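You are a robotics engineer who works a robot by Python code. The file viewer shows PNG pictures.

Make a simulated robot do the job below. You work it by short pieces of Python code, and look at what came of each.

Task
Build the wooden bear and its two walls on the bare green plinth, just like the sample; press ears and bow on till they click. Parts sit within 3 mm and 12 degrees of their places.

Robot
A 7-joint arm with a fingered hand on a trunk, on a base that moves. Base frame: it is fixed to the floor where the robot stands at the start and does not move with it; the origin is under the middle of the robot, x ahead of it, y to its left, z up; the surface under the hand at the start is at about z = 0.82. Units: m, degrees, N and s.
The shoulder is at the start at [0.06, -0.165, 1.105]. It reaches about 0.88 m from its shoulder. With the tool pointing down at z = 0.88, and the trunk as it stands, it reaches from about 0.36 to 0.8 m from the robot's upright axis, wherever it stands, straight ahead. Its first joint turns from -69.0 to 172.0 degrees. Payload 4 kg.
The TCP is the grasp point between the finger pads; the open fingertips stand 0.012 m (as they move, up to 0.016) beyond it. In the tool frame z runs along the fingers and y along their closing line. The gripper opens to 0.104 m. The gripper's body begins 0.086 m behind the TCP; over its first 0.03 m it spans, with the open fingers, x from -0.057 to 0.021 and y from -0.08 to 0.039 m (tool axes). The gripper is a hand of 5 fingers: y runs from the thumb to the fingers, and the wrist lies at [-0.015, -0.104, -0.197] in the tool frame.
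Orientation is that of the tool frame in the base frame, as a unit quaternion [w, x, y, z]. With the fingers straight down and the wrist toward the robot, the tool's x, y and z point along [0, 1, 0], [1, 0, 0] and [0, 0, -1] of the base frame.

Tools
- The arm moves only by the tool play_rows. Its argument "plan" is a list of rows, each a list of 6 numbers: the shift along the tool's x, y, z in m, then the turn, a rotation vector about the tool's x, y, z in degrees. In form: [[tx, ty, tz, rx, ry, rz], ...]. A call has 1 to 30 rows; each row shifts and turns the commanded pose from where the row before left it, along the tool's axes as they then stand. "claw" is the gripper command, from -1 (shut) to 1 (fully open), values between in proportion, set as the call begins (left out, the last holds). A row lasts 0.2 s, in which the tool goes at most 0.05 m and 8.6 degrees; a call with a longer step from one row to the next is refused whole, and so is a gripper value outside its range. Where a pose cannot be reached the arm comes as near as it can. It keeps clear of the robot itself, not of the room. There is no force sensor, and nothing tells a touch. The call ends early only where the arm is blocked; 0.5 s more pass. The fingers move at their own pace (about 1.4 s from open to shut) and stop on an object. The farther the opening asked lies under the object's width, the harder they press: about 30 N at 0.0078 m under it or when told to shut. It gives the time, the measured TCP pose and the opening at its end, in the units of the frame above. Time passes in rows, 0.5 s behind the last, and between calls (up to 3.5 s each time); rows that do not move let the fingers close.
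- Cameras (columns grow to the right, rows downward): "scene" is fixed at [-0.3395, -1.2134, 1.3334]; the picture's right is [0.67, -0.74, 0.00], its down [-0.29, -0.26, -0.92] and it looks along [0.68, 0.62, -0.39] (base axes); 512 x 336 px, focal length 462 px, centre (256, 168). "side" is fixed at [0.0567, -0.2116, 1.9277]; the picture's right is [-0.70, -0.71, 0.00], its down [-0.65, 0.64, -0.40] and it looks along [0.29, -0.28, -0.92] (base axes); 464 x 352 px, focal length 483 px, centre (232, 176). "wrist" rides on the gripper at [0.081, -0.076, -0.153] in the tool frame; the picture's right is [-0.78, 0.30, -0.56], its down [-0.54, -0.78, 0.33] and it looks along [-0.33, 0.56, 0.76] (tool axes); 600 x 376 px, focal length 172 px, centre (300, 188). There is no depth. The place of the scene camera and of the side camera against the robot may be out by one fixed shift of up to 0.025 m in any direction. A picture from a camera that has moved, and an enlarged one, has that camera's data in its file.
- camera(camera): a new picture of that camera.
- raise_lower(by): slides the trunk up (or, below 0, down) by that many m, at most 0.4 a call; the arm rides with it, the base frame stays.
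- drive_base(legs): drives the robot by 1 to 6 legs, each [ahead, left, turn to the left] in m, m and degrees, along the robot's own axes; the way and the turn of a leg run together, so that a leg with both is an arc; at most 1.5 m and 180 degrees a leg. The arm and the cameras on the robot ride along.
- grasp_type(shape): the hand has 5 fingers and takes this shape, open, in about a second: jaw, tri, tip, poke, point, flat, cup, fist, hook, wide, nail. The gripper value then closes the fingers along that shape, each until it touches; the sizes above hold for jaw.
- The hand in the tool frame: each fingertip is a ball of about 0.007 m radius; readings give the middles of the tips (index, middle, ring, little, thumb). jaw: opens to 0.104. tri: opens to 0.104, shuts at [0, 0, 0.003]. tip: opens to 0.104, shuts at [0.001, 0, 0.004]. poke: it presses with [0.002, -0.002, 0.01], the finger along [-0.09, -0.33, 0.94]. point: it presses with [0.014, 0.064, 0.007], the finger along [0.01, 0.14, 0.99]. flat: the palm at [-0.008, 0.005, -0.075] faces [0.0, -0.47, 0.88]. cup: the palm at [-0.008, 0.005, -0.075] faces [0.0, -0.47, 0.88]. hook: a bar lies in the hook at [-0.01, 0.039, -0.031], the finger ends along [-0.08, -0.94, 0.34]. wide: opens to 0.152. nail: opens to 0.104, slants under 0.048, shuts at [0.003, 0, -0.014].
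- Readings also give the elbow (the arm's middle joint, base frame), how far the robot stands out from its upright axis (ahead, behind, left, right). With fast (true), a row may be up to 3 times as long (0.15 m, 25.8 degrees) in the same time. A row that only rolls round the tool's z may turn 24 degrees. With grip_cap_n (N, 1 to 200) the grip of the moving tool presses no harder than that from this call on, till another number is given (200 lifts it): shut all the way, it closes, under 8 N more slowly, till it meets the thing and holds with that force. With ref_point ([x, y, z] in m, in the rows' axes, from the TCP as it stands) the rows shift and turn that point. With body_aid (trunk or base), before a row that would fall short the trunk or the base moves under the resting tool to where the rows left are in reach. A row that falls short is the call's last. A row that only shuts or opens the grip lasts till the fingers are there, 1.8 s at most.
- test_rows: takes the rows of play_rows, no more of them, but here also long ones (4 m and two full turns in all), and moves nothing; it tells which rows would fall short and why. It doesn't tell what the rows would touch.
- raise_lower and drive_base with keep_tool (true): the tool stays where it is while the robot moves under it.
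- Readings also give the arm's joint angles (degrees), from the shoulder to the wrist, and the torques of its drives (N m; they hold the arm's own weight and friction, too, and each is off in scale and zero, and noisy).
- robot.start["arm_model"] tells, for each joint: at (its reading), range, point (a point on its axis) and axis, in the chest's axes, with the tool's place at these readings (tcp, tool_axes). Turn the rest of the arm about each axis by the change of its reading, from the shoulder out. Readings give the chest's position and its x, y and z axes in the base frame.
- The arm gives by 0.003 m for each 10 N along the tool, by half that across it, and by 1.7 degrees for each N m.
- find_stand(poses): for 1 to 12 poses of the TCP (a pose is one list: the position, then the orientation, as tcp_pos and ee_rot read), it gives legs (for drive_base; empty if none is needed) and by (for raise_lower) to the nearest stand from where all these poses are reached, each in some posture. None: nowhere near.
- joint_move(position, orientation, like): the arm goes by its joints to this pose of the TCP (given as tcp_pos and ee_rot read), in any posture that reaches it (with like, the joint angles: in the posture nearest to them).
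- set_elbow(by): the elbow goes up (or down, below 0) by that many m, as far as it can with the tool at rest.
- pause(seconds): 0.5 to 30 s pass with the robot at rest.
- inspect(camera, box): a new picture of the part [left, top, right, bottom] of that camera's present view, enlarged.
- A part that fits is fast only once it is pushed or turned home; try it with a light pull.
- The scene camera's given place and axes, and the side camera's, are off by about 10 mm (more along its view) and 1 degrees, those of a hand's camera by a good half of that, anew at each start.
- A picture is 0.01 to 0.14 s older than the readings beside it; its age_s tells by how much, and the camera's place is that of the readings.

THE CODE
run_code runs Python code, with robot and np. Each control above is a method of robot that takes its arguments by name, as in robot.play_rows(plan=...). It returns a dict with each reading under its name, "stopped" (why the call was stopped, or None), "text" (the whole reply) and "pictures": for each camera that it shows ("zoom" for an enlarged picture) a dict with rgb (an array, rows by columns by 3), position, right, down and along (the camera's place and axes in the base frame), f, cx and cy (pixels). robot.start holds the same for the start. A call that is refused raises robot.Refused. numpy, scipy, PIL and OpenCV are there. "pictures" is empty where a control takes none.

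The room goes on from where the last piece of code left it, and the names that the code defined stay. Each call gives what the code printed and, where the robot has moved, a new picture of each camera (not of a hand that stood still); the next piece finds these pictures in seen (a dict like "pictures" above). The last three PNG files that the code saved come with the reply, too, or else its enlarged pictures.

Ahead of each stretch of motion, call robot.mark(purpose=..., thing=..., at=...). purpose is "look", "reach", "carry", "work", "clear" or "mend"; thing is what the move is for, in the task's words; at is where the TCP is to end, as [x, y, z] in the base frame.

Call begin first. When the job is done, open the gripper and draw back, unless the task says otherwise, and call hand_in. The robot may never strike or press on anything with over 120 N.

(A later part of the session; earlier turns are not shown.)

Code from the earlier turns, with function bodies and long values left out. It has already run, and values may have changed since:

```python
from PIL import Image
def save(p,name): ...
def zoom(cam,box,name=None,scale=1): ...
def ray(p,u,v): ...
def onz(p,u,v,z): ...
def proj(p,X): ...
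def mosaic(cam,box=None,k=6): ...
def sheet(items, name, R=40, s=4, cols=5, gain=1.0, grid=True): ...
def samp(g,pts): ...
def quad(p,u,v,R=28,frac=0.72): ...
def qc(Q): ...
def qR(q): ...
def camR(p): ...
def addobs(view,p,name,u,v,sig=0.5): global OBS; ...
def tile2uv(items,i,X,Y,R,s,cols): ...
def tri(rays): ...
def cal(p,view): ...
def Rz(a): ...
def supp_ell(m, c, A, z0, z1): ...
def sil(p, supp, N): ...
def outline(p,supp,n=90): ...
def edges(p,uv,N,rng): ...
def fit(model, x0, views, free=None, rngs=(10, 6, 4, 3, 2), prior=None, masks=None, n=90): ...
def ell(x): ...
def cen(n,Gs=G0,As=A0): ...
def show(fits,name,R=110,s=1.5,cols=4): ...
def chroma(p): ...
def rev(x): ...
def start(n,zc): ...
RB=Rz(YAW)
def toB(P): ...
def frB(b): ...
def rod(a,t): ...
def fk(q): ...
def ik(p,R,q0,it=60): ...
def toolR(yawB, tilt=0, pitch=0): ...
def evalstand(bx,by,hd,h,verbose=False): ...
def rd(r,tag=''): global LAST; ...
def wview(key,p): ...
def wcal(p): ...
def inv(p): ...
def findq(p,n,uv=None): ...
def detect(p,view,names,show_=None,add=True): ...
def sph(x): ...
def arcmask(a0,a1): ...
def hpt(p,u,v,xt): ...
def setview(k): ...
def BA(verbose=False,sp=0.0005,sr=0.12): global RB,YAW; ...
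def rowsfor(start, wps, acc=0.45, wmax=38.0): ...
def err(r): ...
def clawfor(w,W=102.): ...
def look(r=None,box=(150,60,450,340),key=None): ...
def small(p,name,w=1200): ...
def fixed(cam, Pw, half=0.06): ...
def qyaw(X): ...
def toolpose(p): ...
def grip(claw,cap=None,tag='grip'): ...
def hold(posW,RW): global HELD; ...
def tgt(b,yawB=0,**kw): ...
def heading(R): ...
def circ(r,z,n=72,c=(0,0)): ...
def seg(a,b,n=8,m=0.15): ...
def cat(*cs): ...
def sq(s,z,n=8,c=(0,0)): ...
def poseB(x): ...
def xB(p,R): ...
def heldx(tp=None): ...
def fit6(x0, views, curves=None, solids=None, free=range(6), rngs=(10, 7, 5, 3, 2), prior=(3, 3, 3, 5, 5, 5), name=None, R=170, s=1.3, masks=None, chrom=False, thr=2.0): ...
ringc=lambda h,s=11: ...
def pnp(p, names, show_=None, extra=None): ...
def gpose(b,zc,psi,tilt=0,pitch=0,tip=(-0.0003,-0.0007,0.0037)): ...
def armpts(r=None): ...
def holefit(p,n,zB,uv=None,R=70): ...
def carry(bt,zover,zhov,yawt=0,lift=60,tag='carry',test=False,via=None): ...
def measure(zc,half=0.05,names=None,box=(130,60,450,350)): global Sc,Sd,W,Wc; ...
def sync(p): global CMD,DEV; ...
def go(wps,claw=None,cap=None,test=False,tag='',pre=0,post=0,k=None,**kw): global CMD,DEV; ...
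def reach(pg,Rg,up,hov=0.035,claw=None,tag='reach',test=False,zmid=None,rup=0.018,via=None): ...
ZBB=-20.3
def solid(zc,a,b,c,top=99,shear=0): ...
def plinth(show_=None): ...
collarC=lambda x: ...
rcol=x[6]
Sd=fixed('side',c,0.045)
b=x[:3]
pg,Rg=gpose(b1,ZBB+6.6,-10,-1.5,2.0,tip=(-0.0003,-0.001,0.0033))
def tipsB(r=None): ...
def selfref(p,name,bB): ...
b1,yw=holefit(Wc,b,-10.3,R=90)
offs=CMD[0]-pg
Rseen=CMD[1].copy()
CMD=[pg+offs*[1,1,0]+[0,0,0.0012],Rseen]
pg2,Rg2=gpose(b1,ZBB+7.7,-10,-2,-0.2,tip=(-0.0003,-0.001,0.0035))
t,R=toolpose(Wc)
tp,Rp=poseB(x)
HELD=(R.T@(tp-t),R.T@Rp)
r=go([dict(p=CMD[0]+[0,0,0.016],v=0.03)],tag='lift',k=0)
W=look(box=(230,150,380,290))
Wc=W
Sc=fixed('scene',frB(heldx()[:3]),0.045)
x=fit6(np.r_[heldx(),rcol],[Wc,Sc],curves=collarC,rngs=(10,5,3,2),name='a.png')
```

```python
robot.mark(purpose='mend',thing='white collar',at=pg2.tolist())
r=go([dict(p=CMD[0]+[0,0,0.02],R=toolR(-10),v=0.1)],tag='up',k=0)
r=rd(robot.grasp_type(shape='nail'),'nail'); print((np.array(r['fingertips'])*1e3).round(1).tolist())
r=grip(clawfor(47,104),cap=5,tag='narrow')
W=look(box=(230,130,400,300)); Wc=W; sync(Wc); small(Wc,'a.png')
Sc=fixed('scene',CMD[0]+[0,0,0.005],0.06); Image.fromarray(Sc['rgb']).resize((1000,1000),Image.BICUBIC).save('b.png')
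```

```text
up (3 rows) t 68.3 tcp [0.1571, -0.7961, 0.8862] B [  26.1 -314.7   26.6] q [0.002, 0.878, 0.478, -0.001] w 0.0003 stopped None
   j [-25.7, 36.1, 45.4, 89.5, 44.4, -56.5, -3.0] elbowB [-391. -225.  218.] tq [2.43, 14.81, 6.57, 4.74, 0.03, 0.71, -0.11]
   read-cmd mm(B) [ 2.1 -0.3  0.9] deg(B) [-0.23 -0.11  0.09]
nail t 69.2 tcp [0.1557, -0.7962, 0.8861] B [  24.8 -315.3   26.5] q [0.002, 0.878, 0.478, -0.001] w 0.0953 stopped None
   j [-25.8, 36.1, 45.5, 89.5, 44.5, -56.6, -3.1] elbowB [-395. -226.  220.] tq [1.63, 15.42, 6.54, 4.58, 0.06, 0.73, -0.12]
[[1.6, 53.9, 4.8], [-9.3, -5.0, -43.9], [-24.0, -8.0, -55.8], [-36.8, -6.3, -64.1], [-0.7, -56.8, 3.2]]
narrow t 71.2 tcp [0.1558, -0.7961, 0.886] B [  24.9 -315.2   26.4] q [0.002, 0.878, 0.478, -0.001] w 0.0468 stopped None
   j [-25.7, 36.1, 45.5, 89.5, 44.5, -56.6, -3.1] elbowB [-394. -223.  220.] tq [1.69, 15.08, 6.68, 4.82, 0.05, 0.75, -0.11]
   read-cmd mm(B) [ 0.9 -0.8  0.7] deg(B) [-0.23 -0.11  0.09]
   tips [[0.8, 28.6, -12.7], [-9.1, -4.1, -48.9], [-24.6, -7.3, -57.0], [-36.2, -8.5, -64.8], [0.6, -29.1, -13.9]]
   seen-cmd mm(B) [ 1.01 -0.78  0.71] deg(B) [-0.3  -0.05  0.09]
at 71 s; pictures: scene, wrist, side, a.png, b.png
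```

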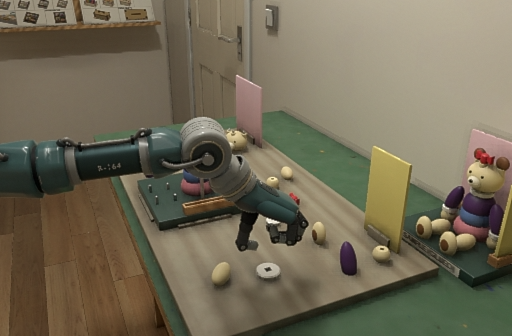

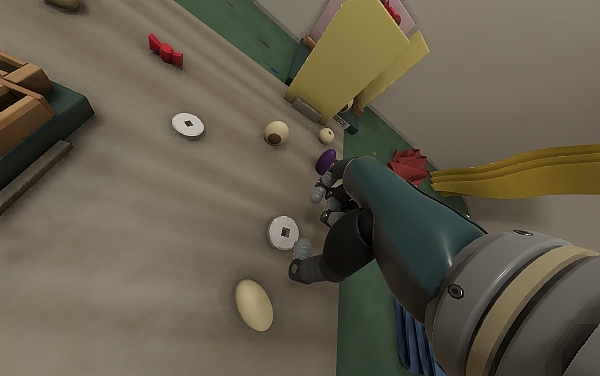

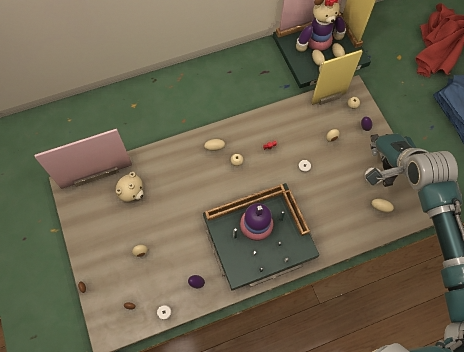

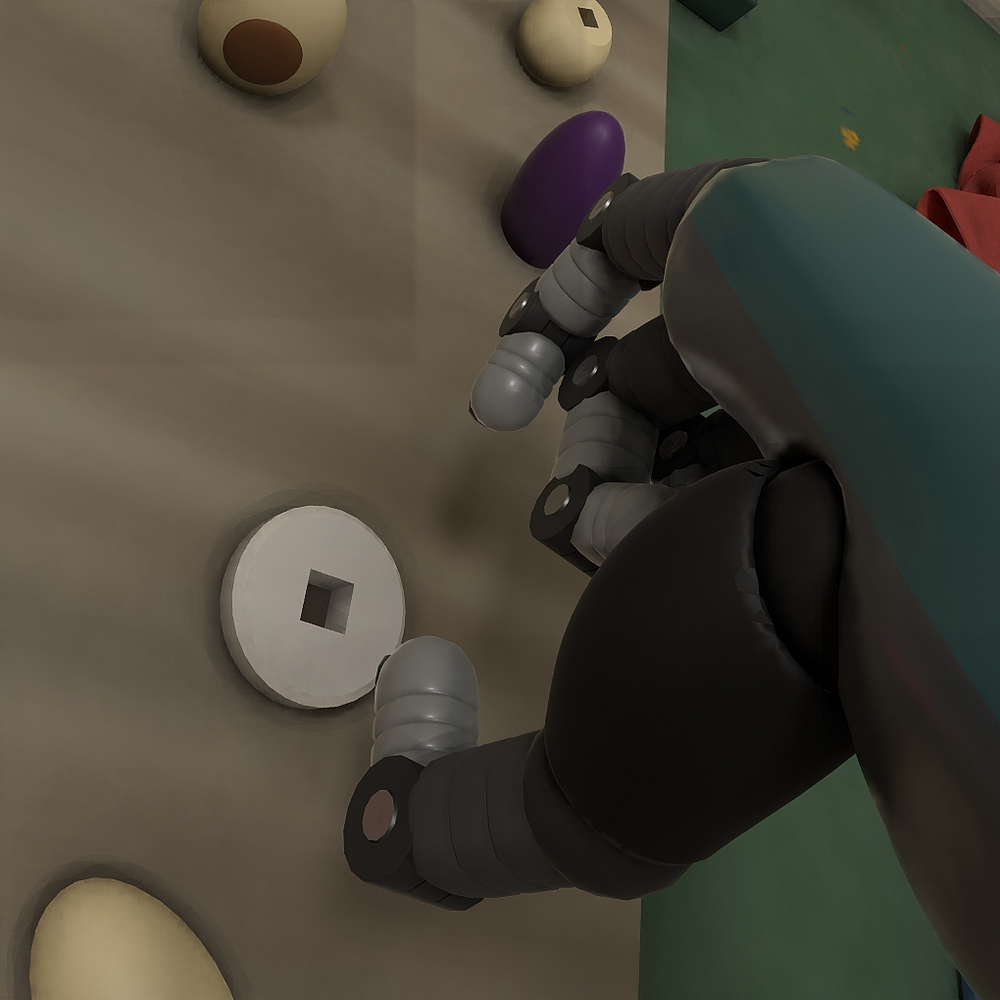

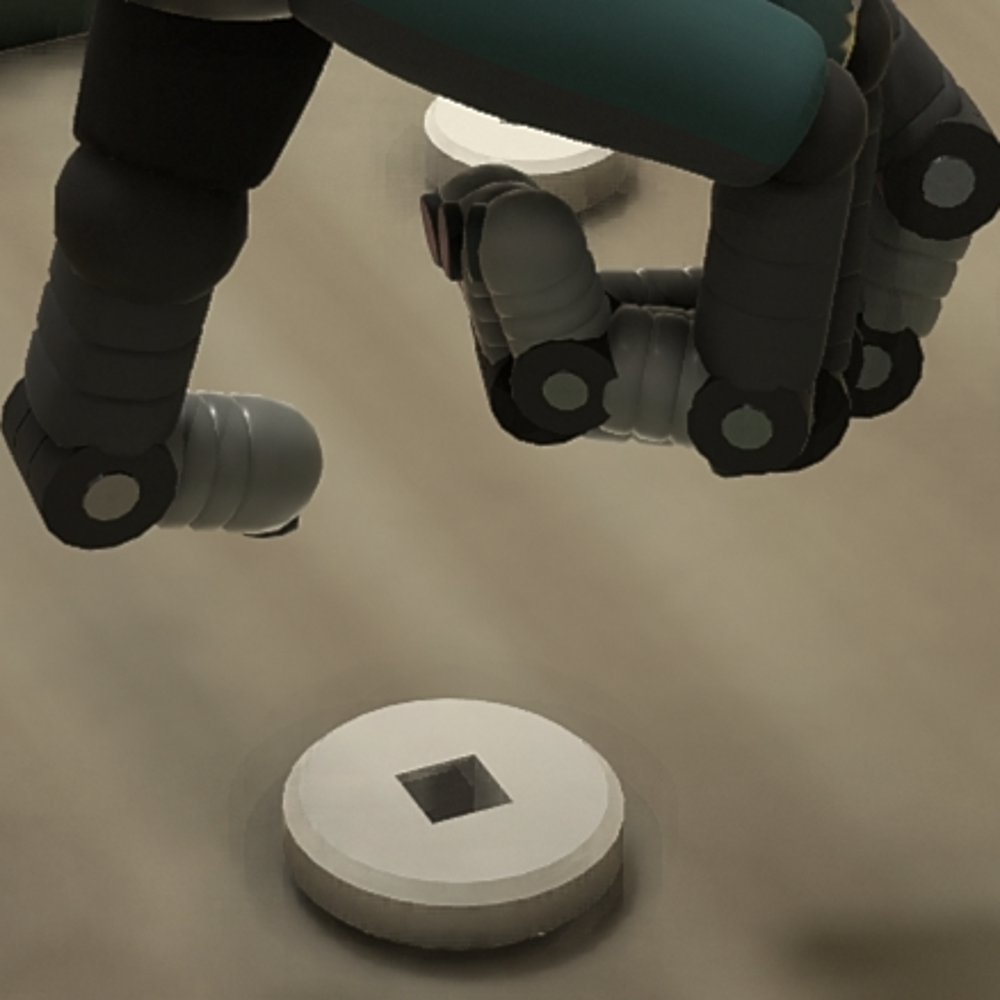

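```python
b1,yw=holefit(Wc,[21,-314],-10.3,R=70)
nailT=(0.0008,-0.0003,-0.0133)
pg,Rg=gpose(b1,ZBB+12.0,-10,0,0,tip=nailT)
robot.mark(purpose='mend',thing='white collar',at=pg.tolist())
r=go([dict(p=pg+[0,0,0.016],R=Rg,v=0.08,r=0.005),dict(p=pg+[0,0,0.007],v=0.03)],tag='over collar',k=0.3)
W=look(box=(230,150,380,290)); Wc=W; sync(Wc); small(Wc,'a.png')
Sc=fixed('scene',frB(b1),0.055); Image.fromarray(Sc['rgb']).resize((900,900),Image.BICUBIC).save('b.png')
b1,yw=holefit(Wc,b1,-10.3,R=85); print('centre in tool',CMD[1].T@(frB([b1[0],b1[1],ZBB+12])-CMD[0])*1e3, (np.array(r['fingertips'])*1e3).round(1)[[0,4]])
```

```text
hole [  19.75 -314.69  -10.3 ] yaw -0.79 sides [10.91 10.99 10.98 10.93]
over collar (5 rows) t 72.6 tcp [0.15, -0.7933, 0.8456] B [  18.5 -314.8  -14. ] q [-0.003, 0.879, 0.478, 0.001] w 0.0489 stopped None
   j [-24.4, 34.1, 42.9, 84.5, 44.9, -51.7, -6.3] elbowB [-394. -215.  212.] tq [1.98, 15.23, 6.1, 4.62, -0.02, 0.73, -0.06]
   read-cmd mm(B) [-1.5  0.7  0.6] deg(B) [0.3  0.2  0.03]
   seen-cmd mm(B) [-1.12  1.43  0.56] deg(B) [0.35 0.17 0.1 ]
   hole [  19.61 -314.7   -10.3 ] yaw -0.55 sides [10.98 10.94 10.97 11.01]
centre in tool [-0.41670696  0.90345168 -5.74743458] [[  0.6  30.5 -12.8]
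 [  1.3 -32.4 -14. ]]
at 73 s; pictures: scene, wrist, side, a.png, b.png
```

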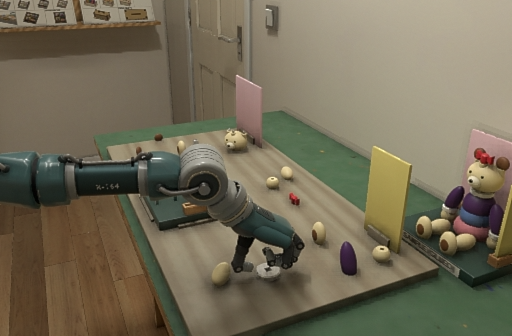

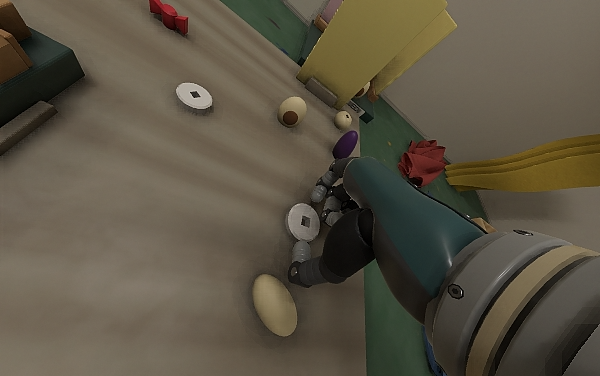

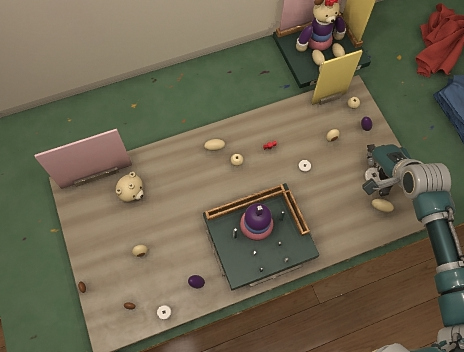

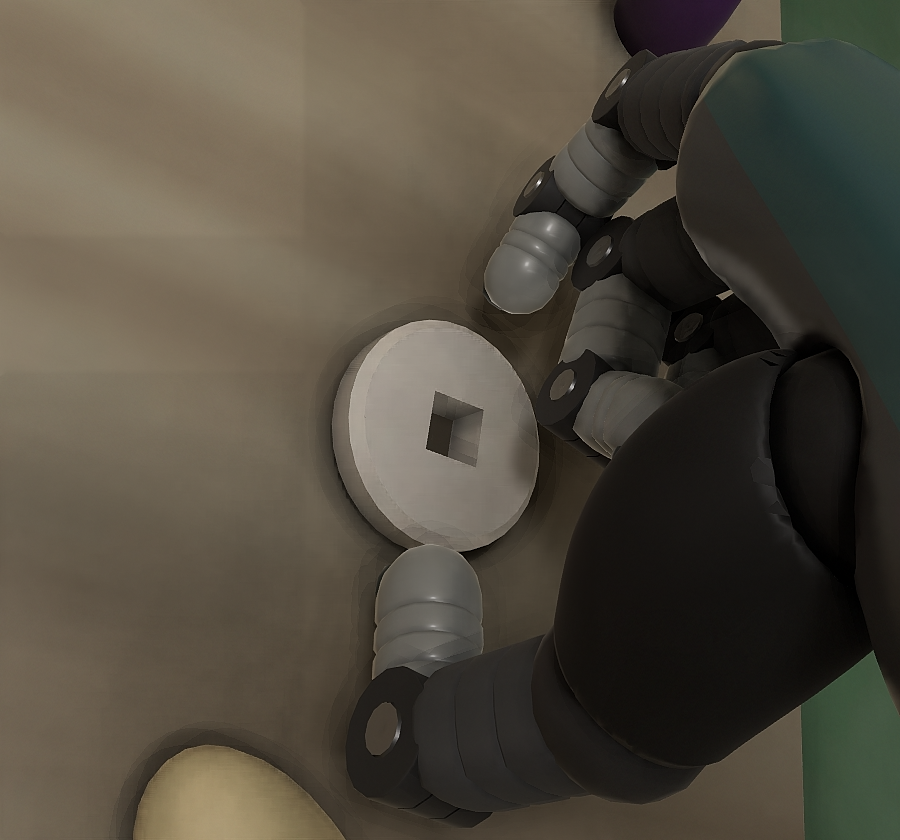

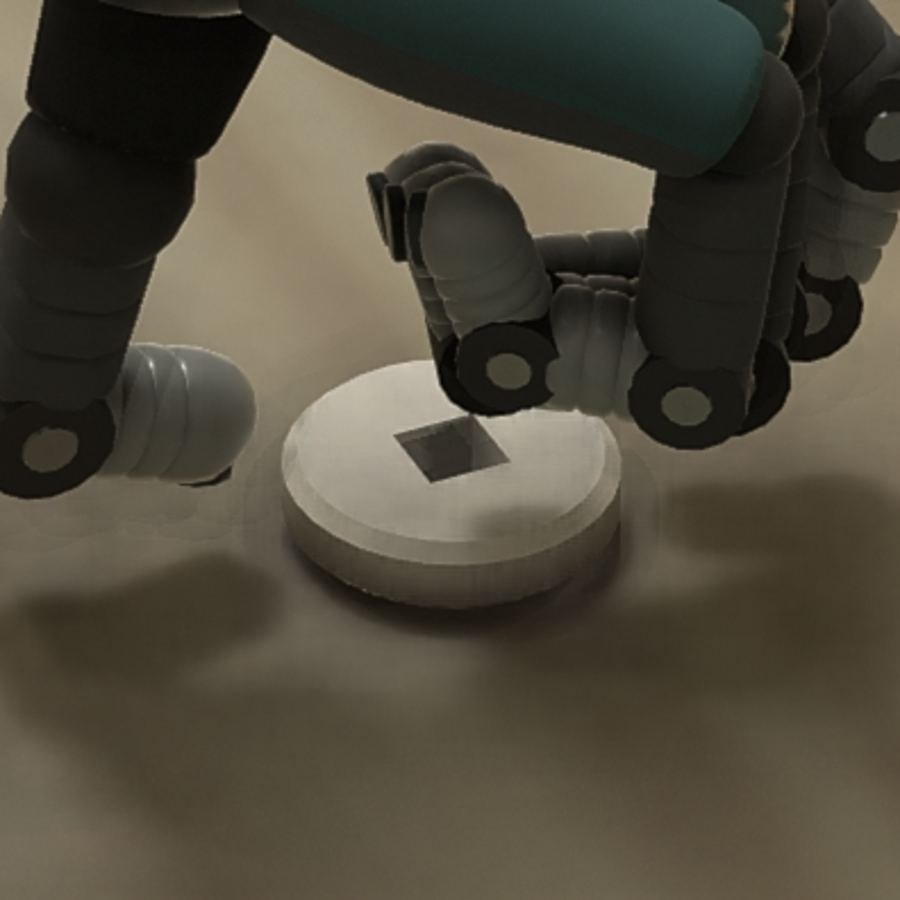

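```python
pg,Rg=gpose(b1,ZBB+11.5,4,0,0,tip=(0.0009,-0.0008,-0.0134))
r=go([dict(p=pg+[0,0,0.006],R=Rg,r=0.003),dict(p=pg,v=0.02)],tag='round collar',k=0.3)
W=look(box=(230,150,380,290)); Wc=W; sync(Wc)
b1,yw=holefit(Wc,b1,-10.3,R=85); print('centre in tool',CMD[1].T@(frB([b1[0],b1[1],ZBB])-CMD[0])*1e3, (np.array(r['fingertips'])*1e3).round(1)[[0,4]])
r=robot.play_rows(plan=[[0]*6]*5,claw=-1,grip_cap_n=5); rd(r,'shut'); print((np.array(r['fingertips'])*1e3).round(1)[[0,4]])
W=look(box=(230,150,380,290)); Wc=W; sync(Wc); small(Wc,'c.png')
Sc=fixed('scene',frB(b1),0.045); Image.fromarray(Sc['rgb']).resize((900,900),Image.BICUBIC).save('b.png')
x=fit6([b1[0],b1[1],ZBB,0,0,yw,rcol],[Wc,Sc],curves=collarC,rngs=(14,10,5,3,2),name='a.png'); hold(*poseB(x)); print(HELD[0]*1e3)
```

```text
round collar (6 rows) t 74.2 tcp [0.1528, -0.796, 0.8358] B [  22.1 -316.2  -23.8] q [0.002, 0.815, 0.58, -0.001] w 0.0489 stopped None
   j [-25.5, 38.4, 41.0, 77.8, 60.9, -49.4, -27.0] elbowB [-383. -231.  227.] tq [1.01, 15.32, 6.75, 4.69, 0.19, 0.73, -0.06]
   read-cmd mm(B) [ 1.6 -0.7 -1.6] deg(B) [-0.22 -0.14 -0.17]
   seen-cmd mm(B) [ 0.89 -1.18 -1.49] deg(B) [-0.17 -0.08 -0.13]
   hole [  19.27 -314.53  -10.3 ] yaw -0.72 sides [10.96 10.87 10.89 10.96]
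centre in tool [ 2.31747606 -1.9375183  -3.40348498] [[  0.6  30.5 -12.8]
 [  1.3 -32.4 -14. ]]
shut t 76.1 tcp [0.1518, -0.7948, 0.8375] B [  20.7 -315.5  -22.1] q [0.002, 0.815, 0.579, -0.001] w 0.0354 stopped None
   j [-25.6, 38.4, 41.1, 77.9, 60.9, -49.4, -27.0] elbowB [-383. -231.  227.] tq [0.99, 14.49, 6.1, 4.18, 0.22, 0.58, -0.13]
[[  2.3  24.7 -13.5]
 [  1.1 -26.  -14.7]]
   seen-cmd mm(B) [-0.91  0.32  1.14] deg(B) [-0.01 -0.02 -0.05]
   fit [20.1, -314.32, -20.45, -0.25, 0.18, -3.73, 18.96] sd [0.05, 0.04, 0.04, 0.16, 0.19, 0.59] inl [(81, 90), (62, 85)]
[ 2.0964865  -0.20878922 -2.10468451]
at 76 s; pictures: scene, wrist, side, c.png, b.png, a.png
```

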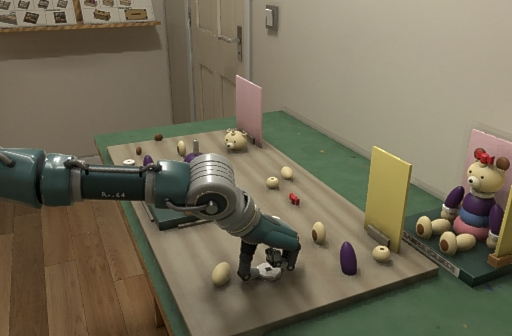

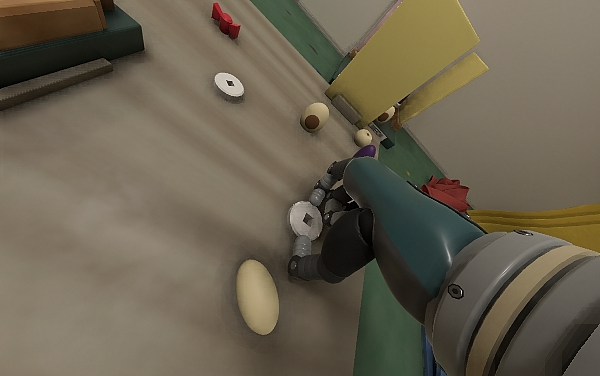

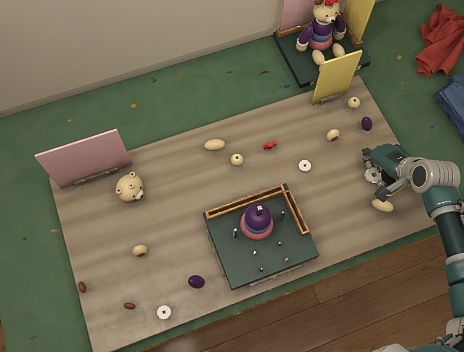

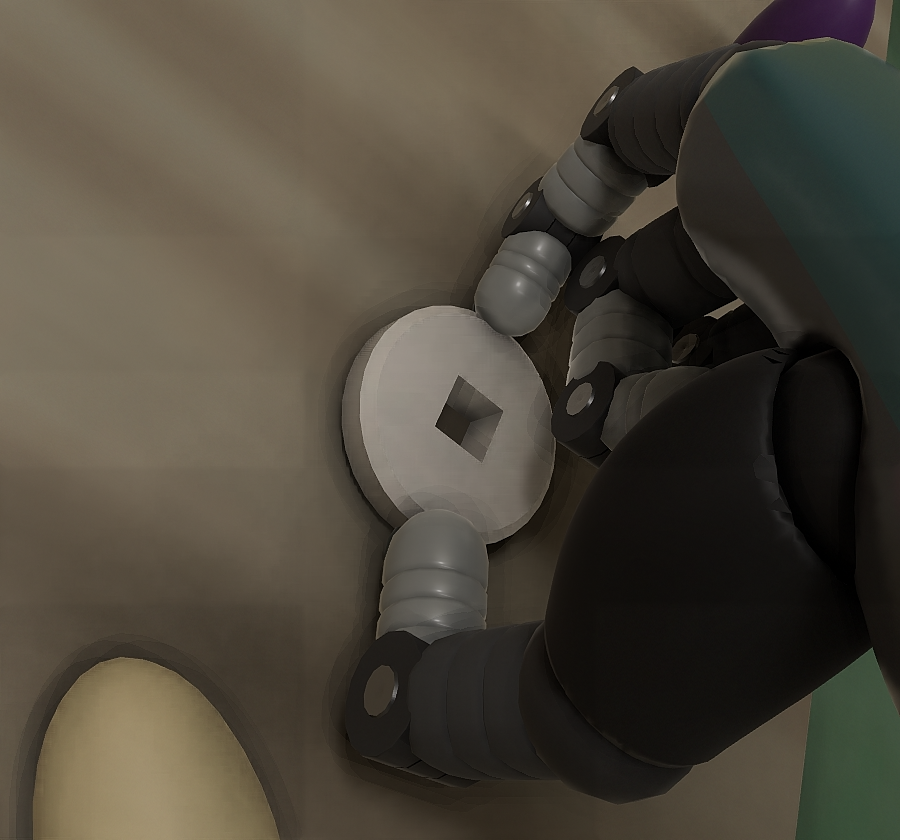

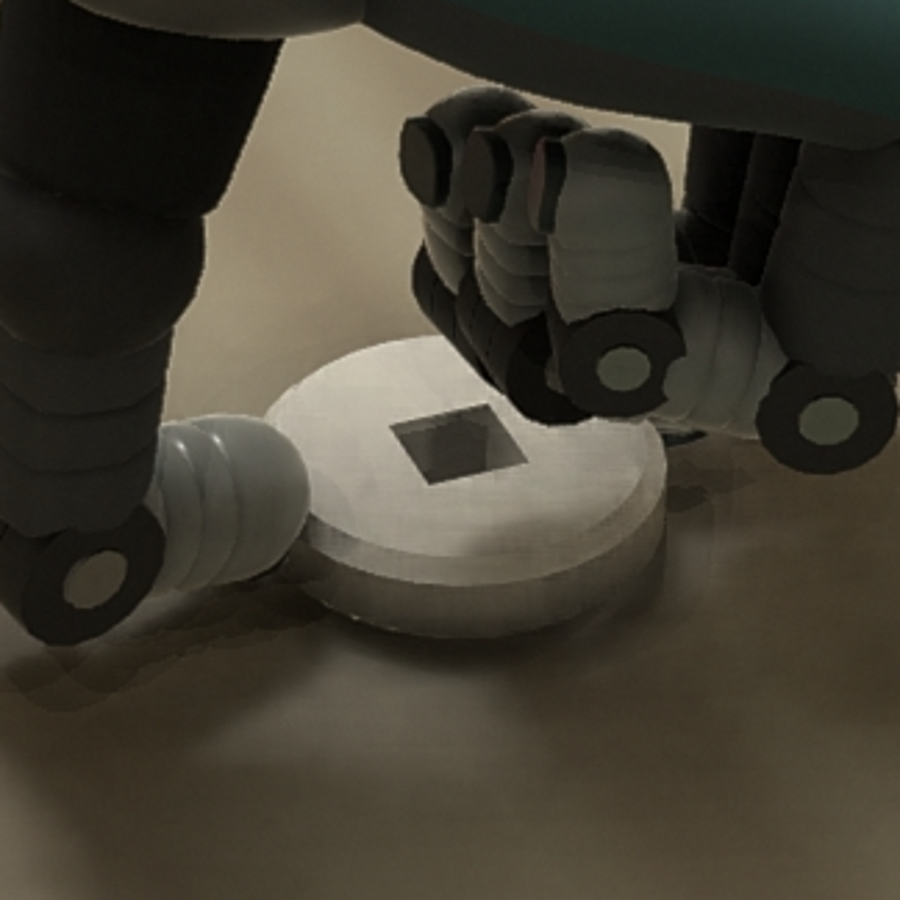

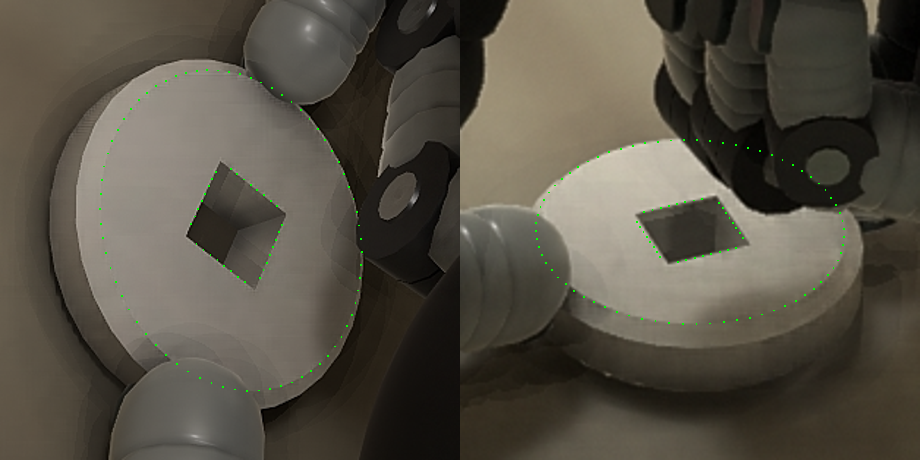

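```python
robot.mark(purpose='carry',thing='white collar',at=tgt([0,0,97])['p'].tolist())
r=go([dict(p=CMD[0]+[0,0,0.007],v=0.01,r=0.002),dict(p=CMD[0]+[0,0,0.016],v=0.025)],tag='lift',k=0)
print((np.array(r['fingertips'])*1e3).round(1).tolist())
W=look(box=(230,150,380,290)); Wc=W; sync(Wc)
Sc=fixed('scene',frB(heldx()[:3]),0.045); Image.fromarray(Sc['rgb']).resize((900,900),Image.BICUBIC).save('b.png'); print(heldx())
x=fit6(np.r_[heldx(),rcol],[Wc,Sc],curves=collarC,rngs=(14,10,5,3,2),name='a.png')
```

```text
lift (6 rows) t 77.8 tcp [0.152, -0.796, 0.8524] B [  21.3 -316.5   -7.2] q [0.002, 0.815, 0.579, -0.001] w 0.0353 stopped None
   j [-26.9, 38.9, 42.4, 80.4, 60.6, -51.0, -25.0] elbowB [-385. -236.  228.] tq [1.13, 16.44, 6.88, 4.67, 0.3, 0.6, -0.12]
   read-cmd mm(B) [ 0.9 -0.1 -0.6] deg(B) [-0.03 -0.03 -0.08]
[[2.3, 24.7, -13.5], [-8.9, -3.7, -52.9], [-25.2, -5.9, -62.1], [-37.3, -6.6, -66.7], [1.1, -26.0, -14.7]]
   seen-cmd mm(B) [ 0.57  0.09 -1.05] deg(B) [-0.   -0.03 -0.06]
[ 2.06706346e+01 -3.14226843e+02 -5.50667065e+00 -2.52693700e-01
  1.52152875e-01 -3.79317533e+00]
   fit [20.61, -313.8, -5.45, 0.96, -0.09, -4.18, 18.96] sd [0.05, 0.04, 0.03, 0.14, 0.2, 0.55] inl [(83, 93), (77, 93)]
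at 78 s; pictures: scene, wrist, side, b.png, a.png
```

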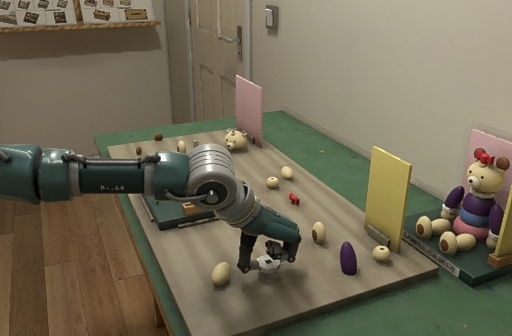

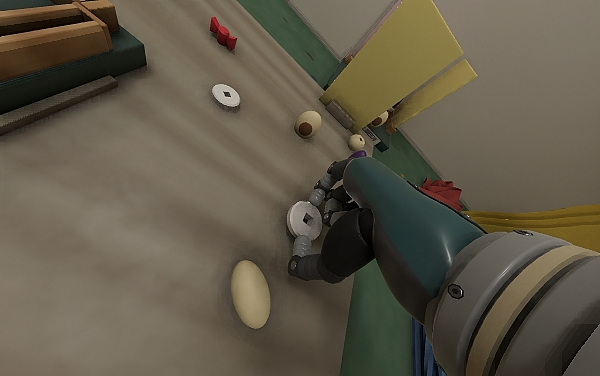

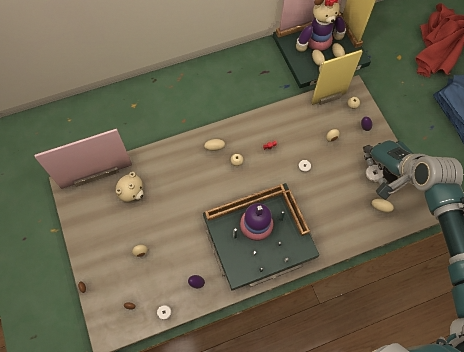

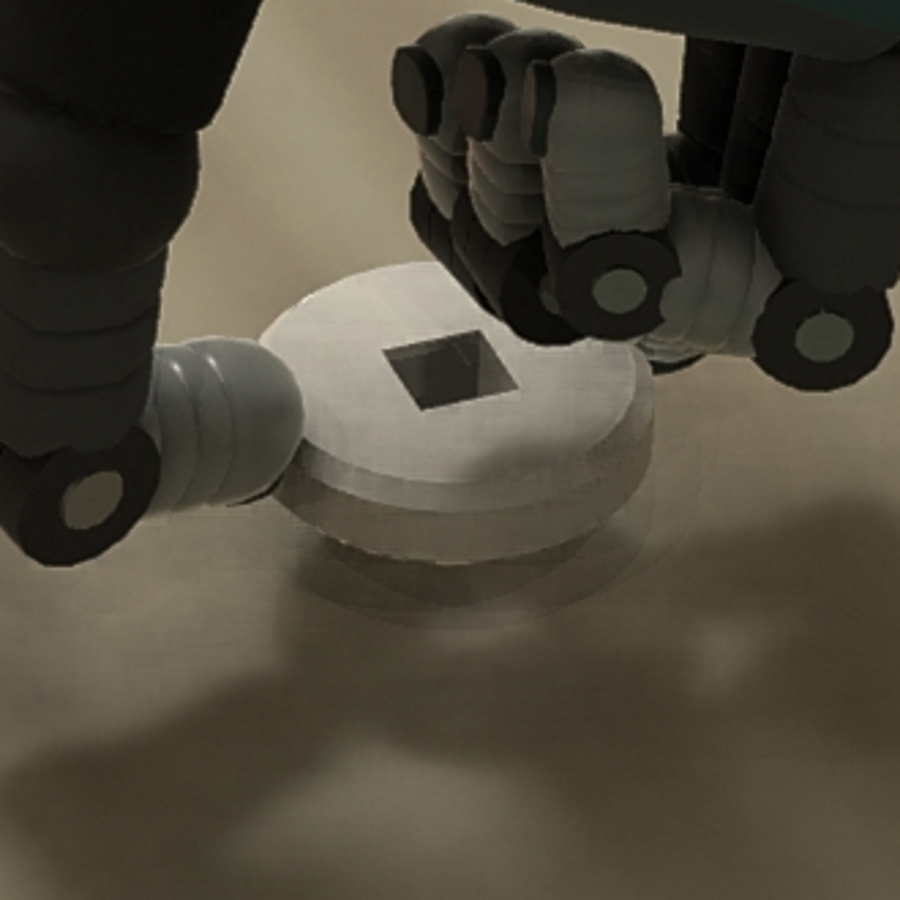

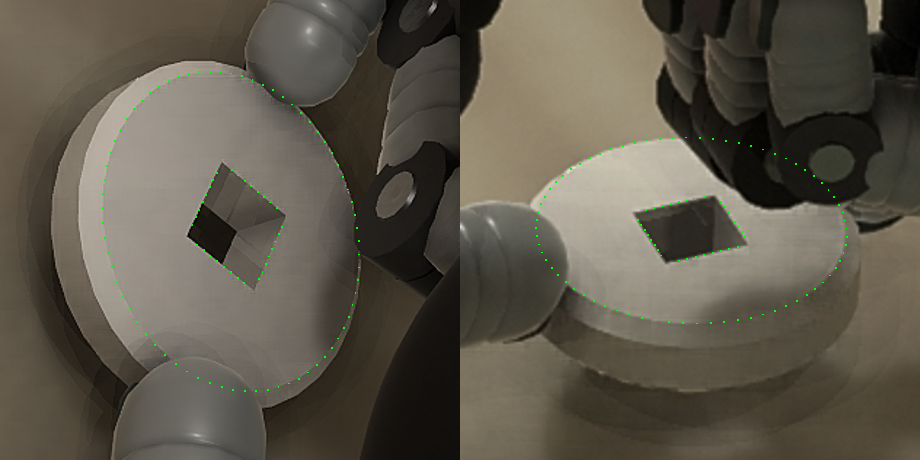

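```python
hold(*poseB(x))
r=carry([0,0],138,124,tag='carry collar')
x=measure(5,0.04)
x=fit6(np.r_[x,rcol],[Wc,Sc,Sd],curves=collarC,name='a.png')
```

```text
carry collar (13 rows) t 80.5 tcp [0.2568, -0.4979, 0.9823] B [  1.6  -1.2 122.7] q [0.006, 0.793, 0.609, -0.007] w 0.034 stopped None
   j [-14.3, 38.0, 13.0, 130.0, 24.7, -82.4, 28.2] elbowB [-338. -201.  204.] tq [4.87, 9.82, 5.8, 5.06, -0.25, 0.74, -0.15]
   read-cmd mm(B) [1.  1.3 0.9] deg(B) [ 0.1  -0.08  0.06]
   pnp ['pFL', 'pLL', 'pLR', 'pAL'] shift [ 0.54 -0.3   0.86] [ 0.    0.03 -0.01] res px 0.49
   seen-cmd mm(B) [1.89 1.25 0.89] deg(B) [ 0.05 -0.05  0.14]
   held [ 1.8800e+00  1.2500e+00  1.2489e+02  5.0000e-02 -5.0000e-02  1.4000e-01]
   fit [1.72, 1.1, 123.65, 1.52, -1.07, 0.33, 18.96] sd [0.04, 0.03, 0.03, 0.11, 0.15, 0.64] inl [(81, 88), (91, 94), (44, 53)]
at 81 s; pictures: scene, wrist, side, a.png
```

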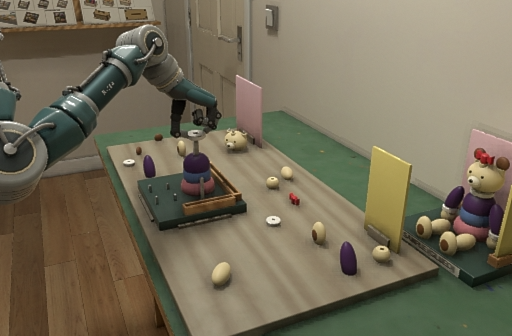

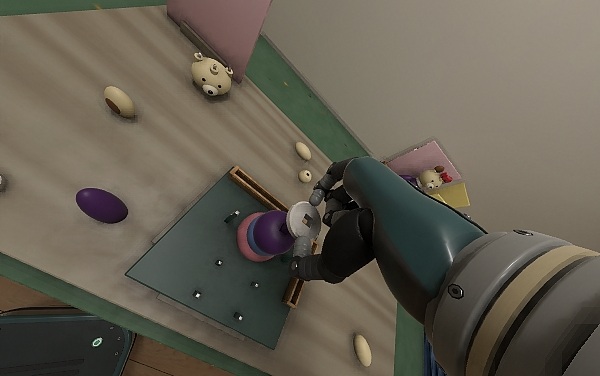

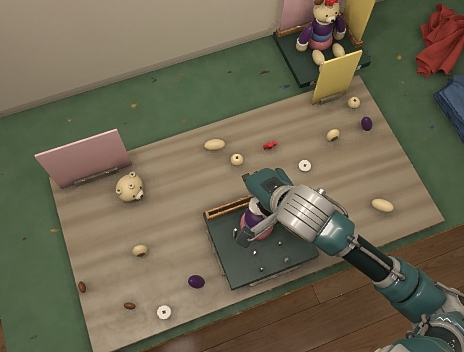

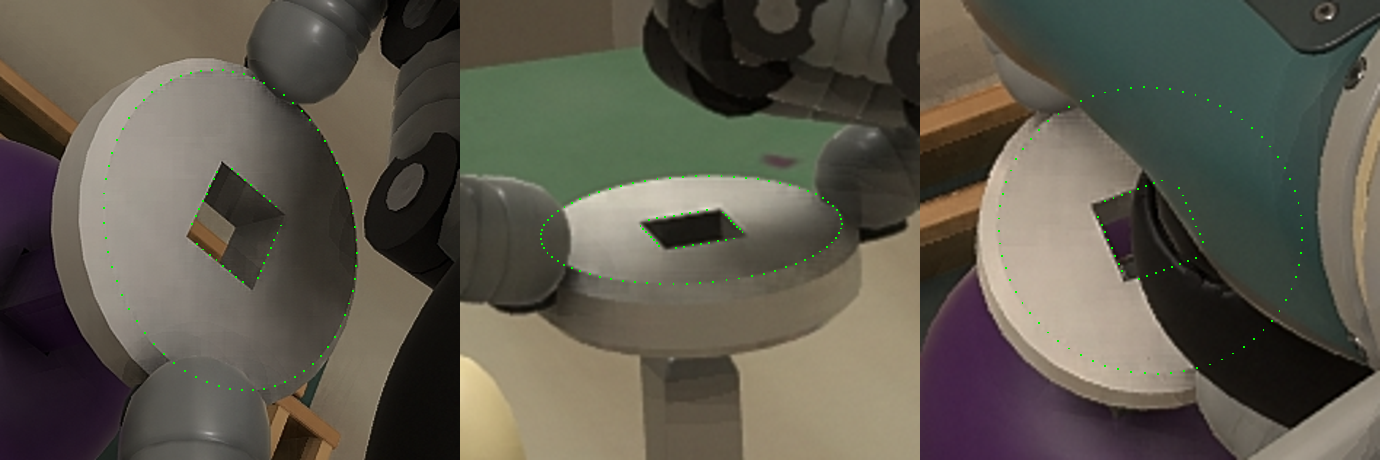

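```python
hold(*poseB(x))
r=go([tgt([0,0,121],v=0.02)],tag='centre collar')
x=measure(5,0.04)
x=fit6(np.r_[x,rcol],[Wc,Sc,Sd],curves=collarC,name='a.png')
```

```text
centre collar (2 rows) t 81.4 tcp [0.2556, -0.4979, 0.9786] B [  0.5  -1.7 119. ] q [0.004, 0.795, 0.607, -0.022] w 0.034 stopped None
   j [-13.8, 38.3, 12.1, 129.8, 23.9, -83.8, 28.6] elbowB [-332. -203.  204.] tq [5.73, 10.81, 5.24, 4.48, -0.24, 0.57, -0.12]
   read-cmd mm(B) [-0.3  0.7 -1.1] deg(B) [ 0.19 -0.06 -0.08]
   pnp ['pFL', 'pLL', 'pLR', 'pAL'] shift [ 0.15 -0.68  0.95] [ 0.    0.01 -0.01] res px 0.48
   seen-cmd mm(B) [-0.01 -0.3  -0.07] deg(B) [ 0.15 -0.12 -0.05]
   held [-1.0000e-02 -3.0000e-01  1.2093e+02  1.5000e-01 -1.2000e-01 -5.0000e-02]
   fit [0.03, -0.33, 120.85, 0.31, -0.28, 0.22, 18.96] sd [0.04, 0.03, 0.03, 0.11, 0.13, 0.54] inl [(82, 92), (87, 90), (40, 51)]
at 81 s; pictures: scene, wrist, side, a.png
```

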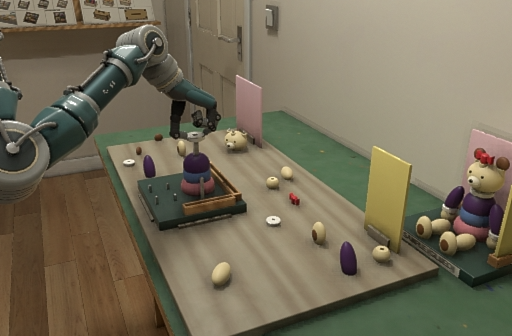

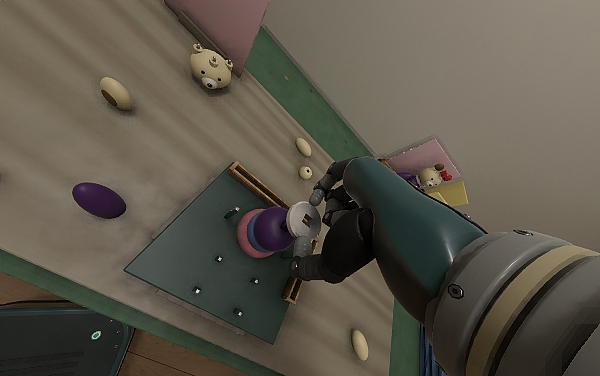

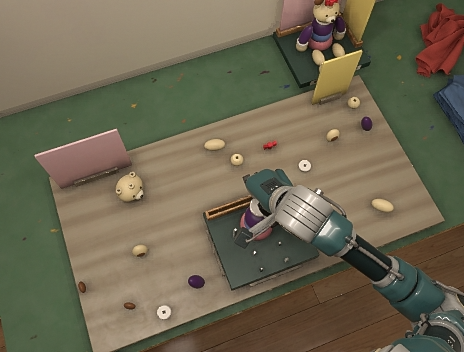

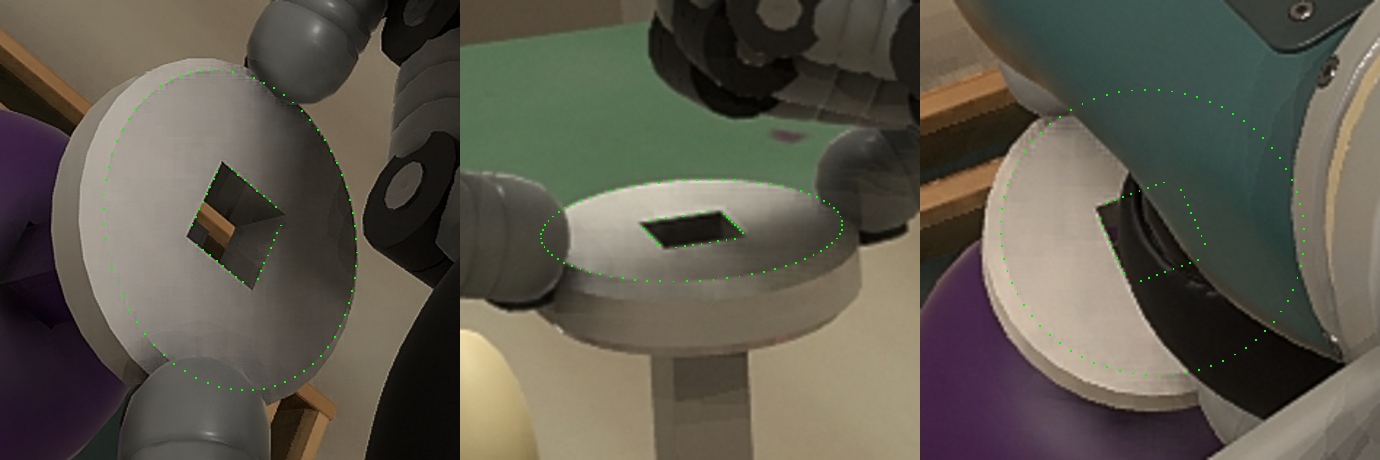

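```python
hold(*poseB(x))
r=go([tgt([0,0,114],v=0.015,r=0.002),tgt([0,0,94.5],v=0.04)],tag='seat collar',k=0.2)
x=measure(5,0.045)
x=fit6(np.r_[x,rcol],[Wc,Sc,Sd],curves=lambda x:circ(rcol,10),free=range(5),name='a.png'); Image.fromarray(Sc['rgb']).resize((900,900),Image.BICUBIC).save('b.png')
```

```text
seat collar (6 rows) t 82.9 tcp [0.2545, -0.4993, 0.9543] B [-0.  -3.4 94.7] q [0.004, 0.795, 0.606, -0.025] w 0.034 stopped None
   j [-15.3, 36.8, 10.4, 127.3, 21.3, -80.1, 28.0] elbowB [-348. -199.  200.] tq [4.81, 9.99, 4.95, 4.82, -0.3, 0.49, -0.11]
   read-cmd mm(B) [-0.7 -1.   1. ] deg(B) [ 0.05 -0.06  0.1 ]
   pnp ['pLL', 'pLR', 'pAL'] shift [0.1  0.05 0.3 ] [ 0.01  0.01 -0.03] res px 0.13
   seen-cmd mm(B) [-0.31 -1.02  1.07] deg(B) [ 0.01 -0.05  0.21]
   held [-3.200e-01 -1.020e+00  9.557e+01  1.000e-02 -5.000e-02  2.100e-01]
   fit [-0.72, -0.29, 96.08, 0.1, 0.18, 0.21, 18.96] sd [0.06, 0.05, 0.04, 0.16, 0.18] inl [(52, 58), (52, 57), (34, 39)]
at 83 s; pictures: scene, wrist, side, a.png, b.png
```

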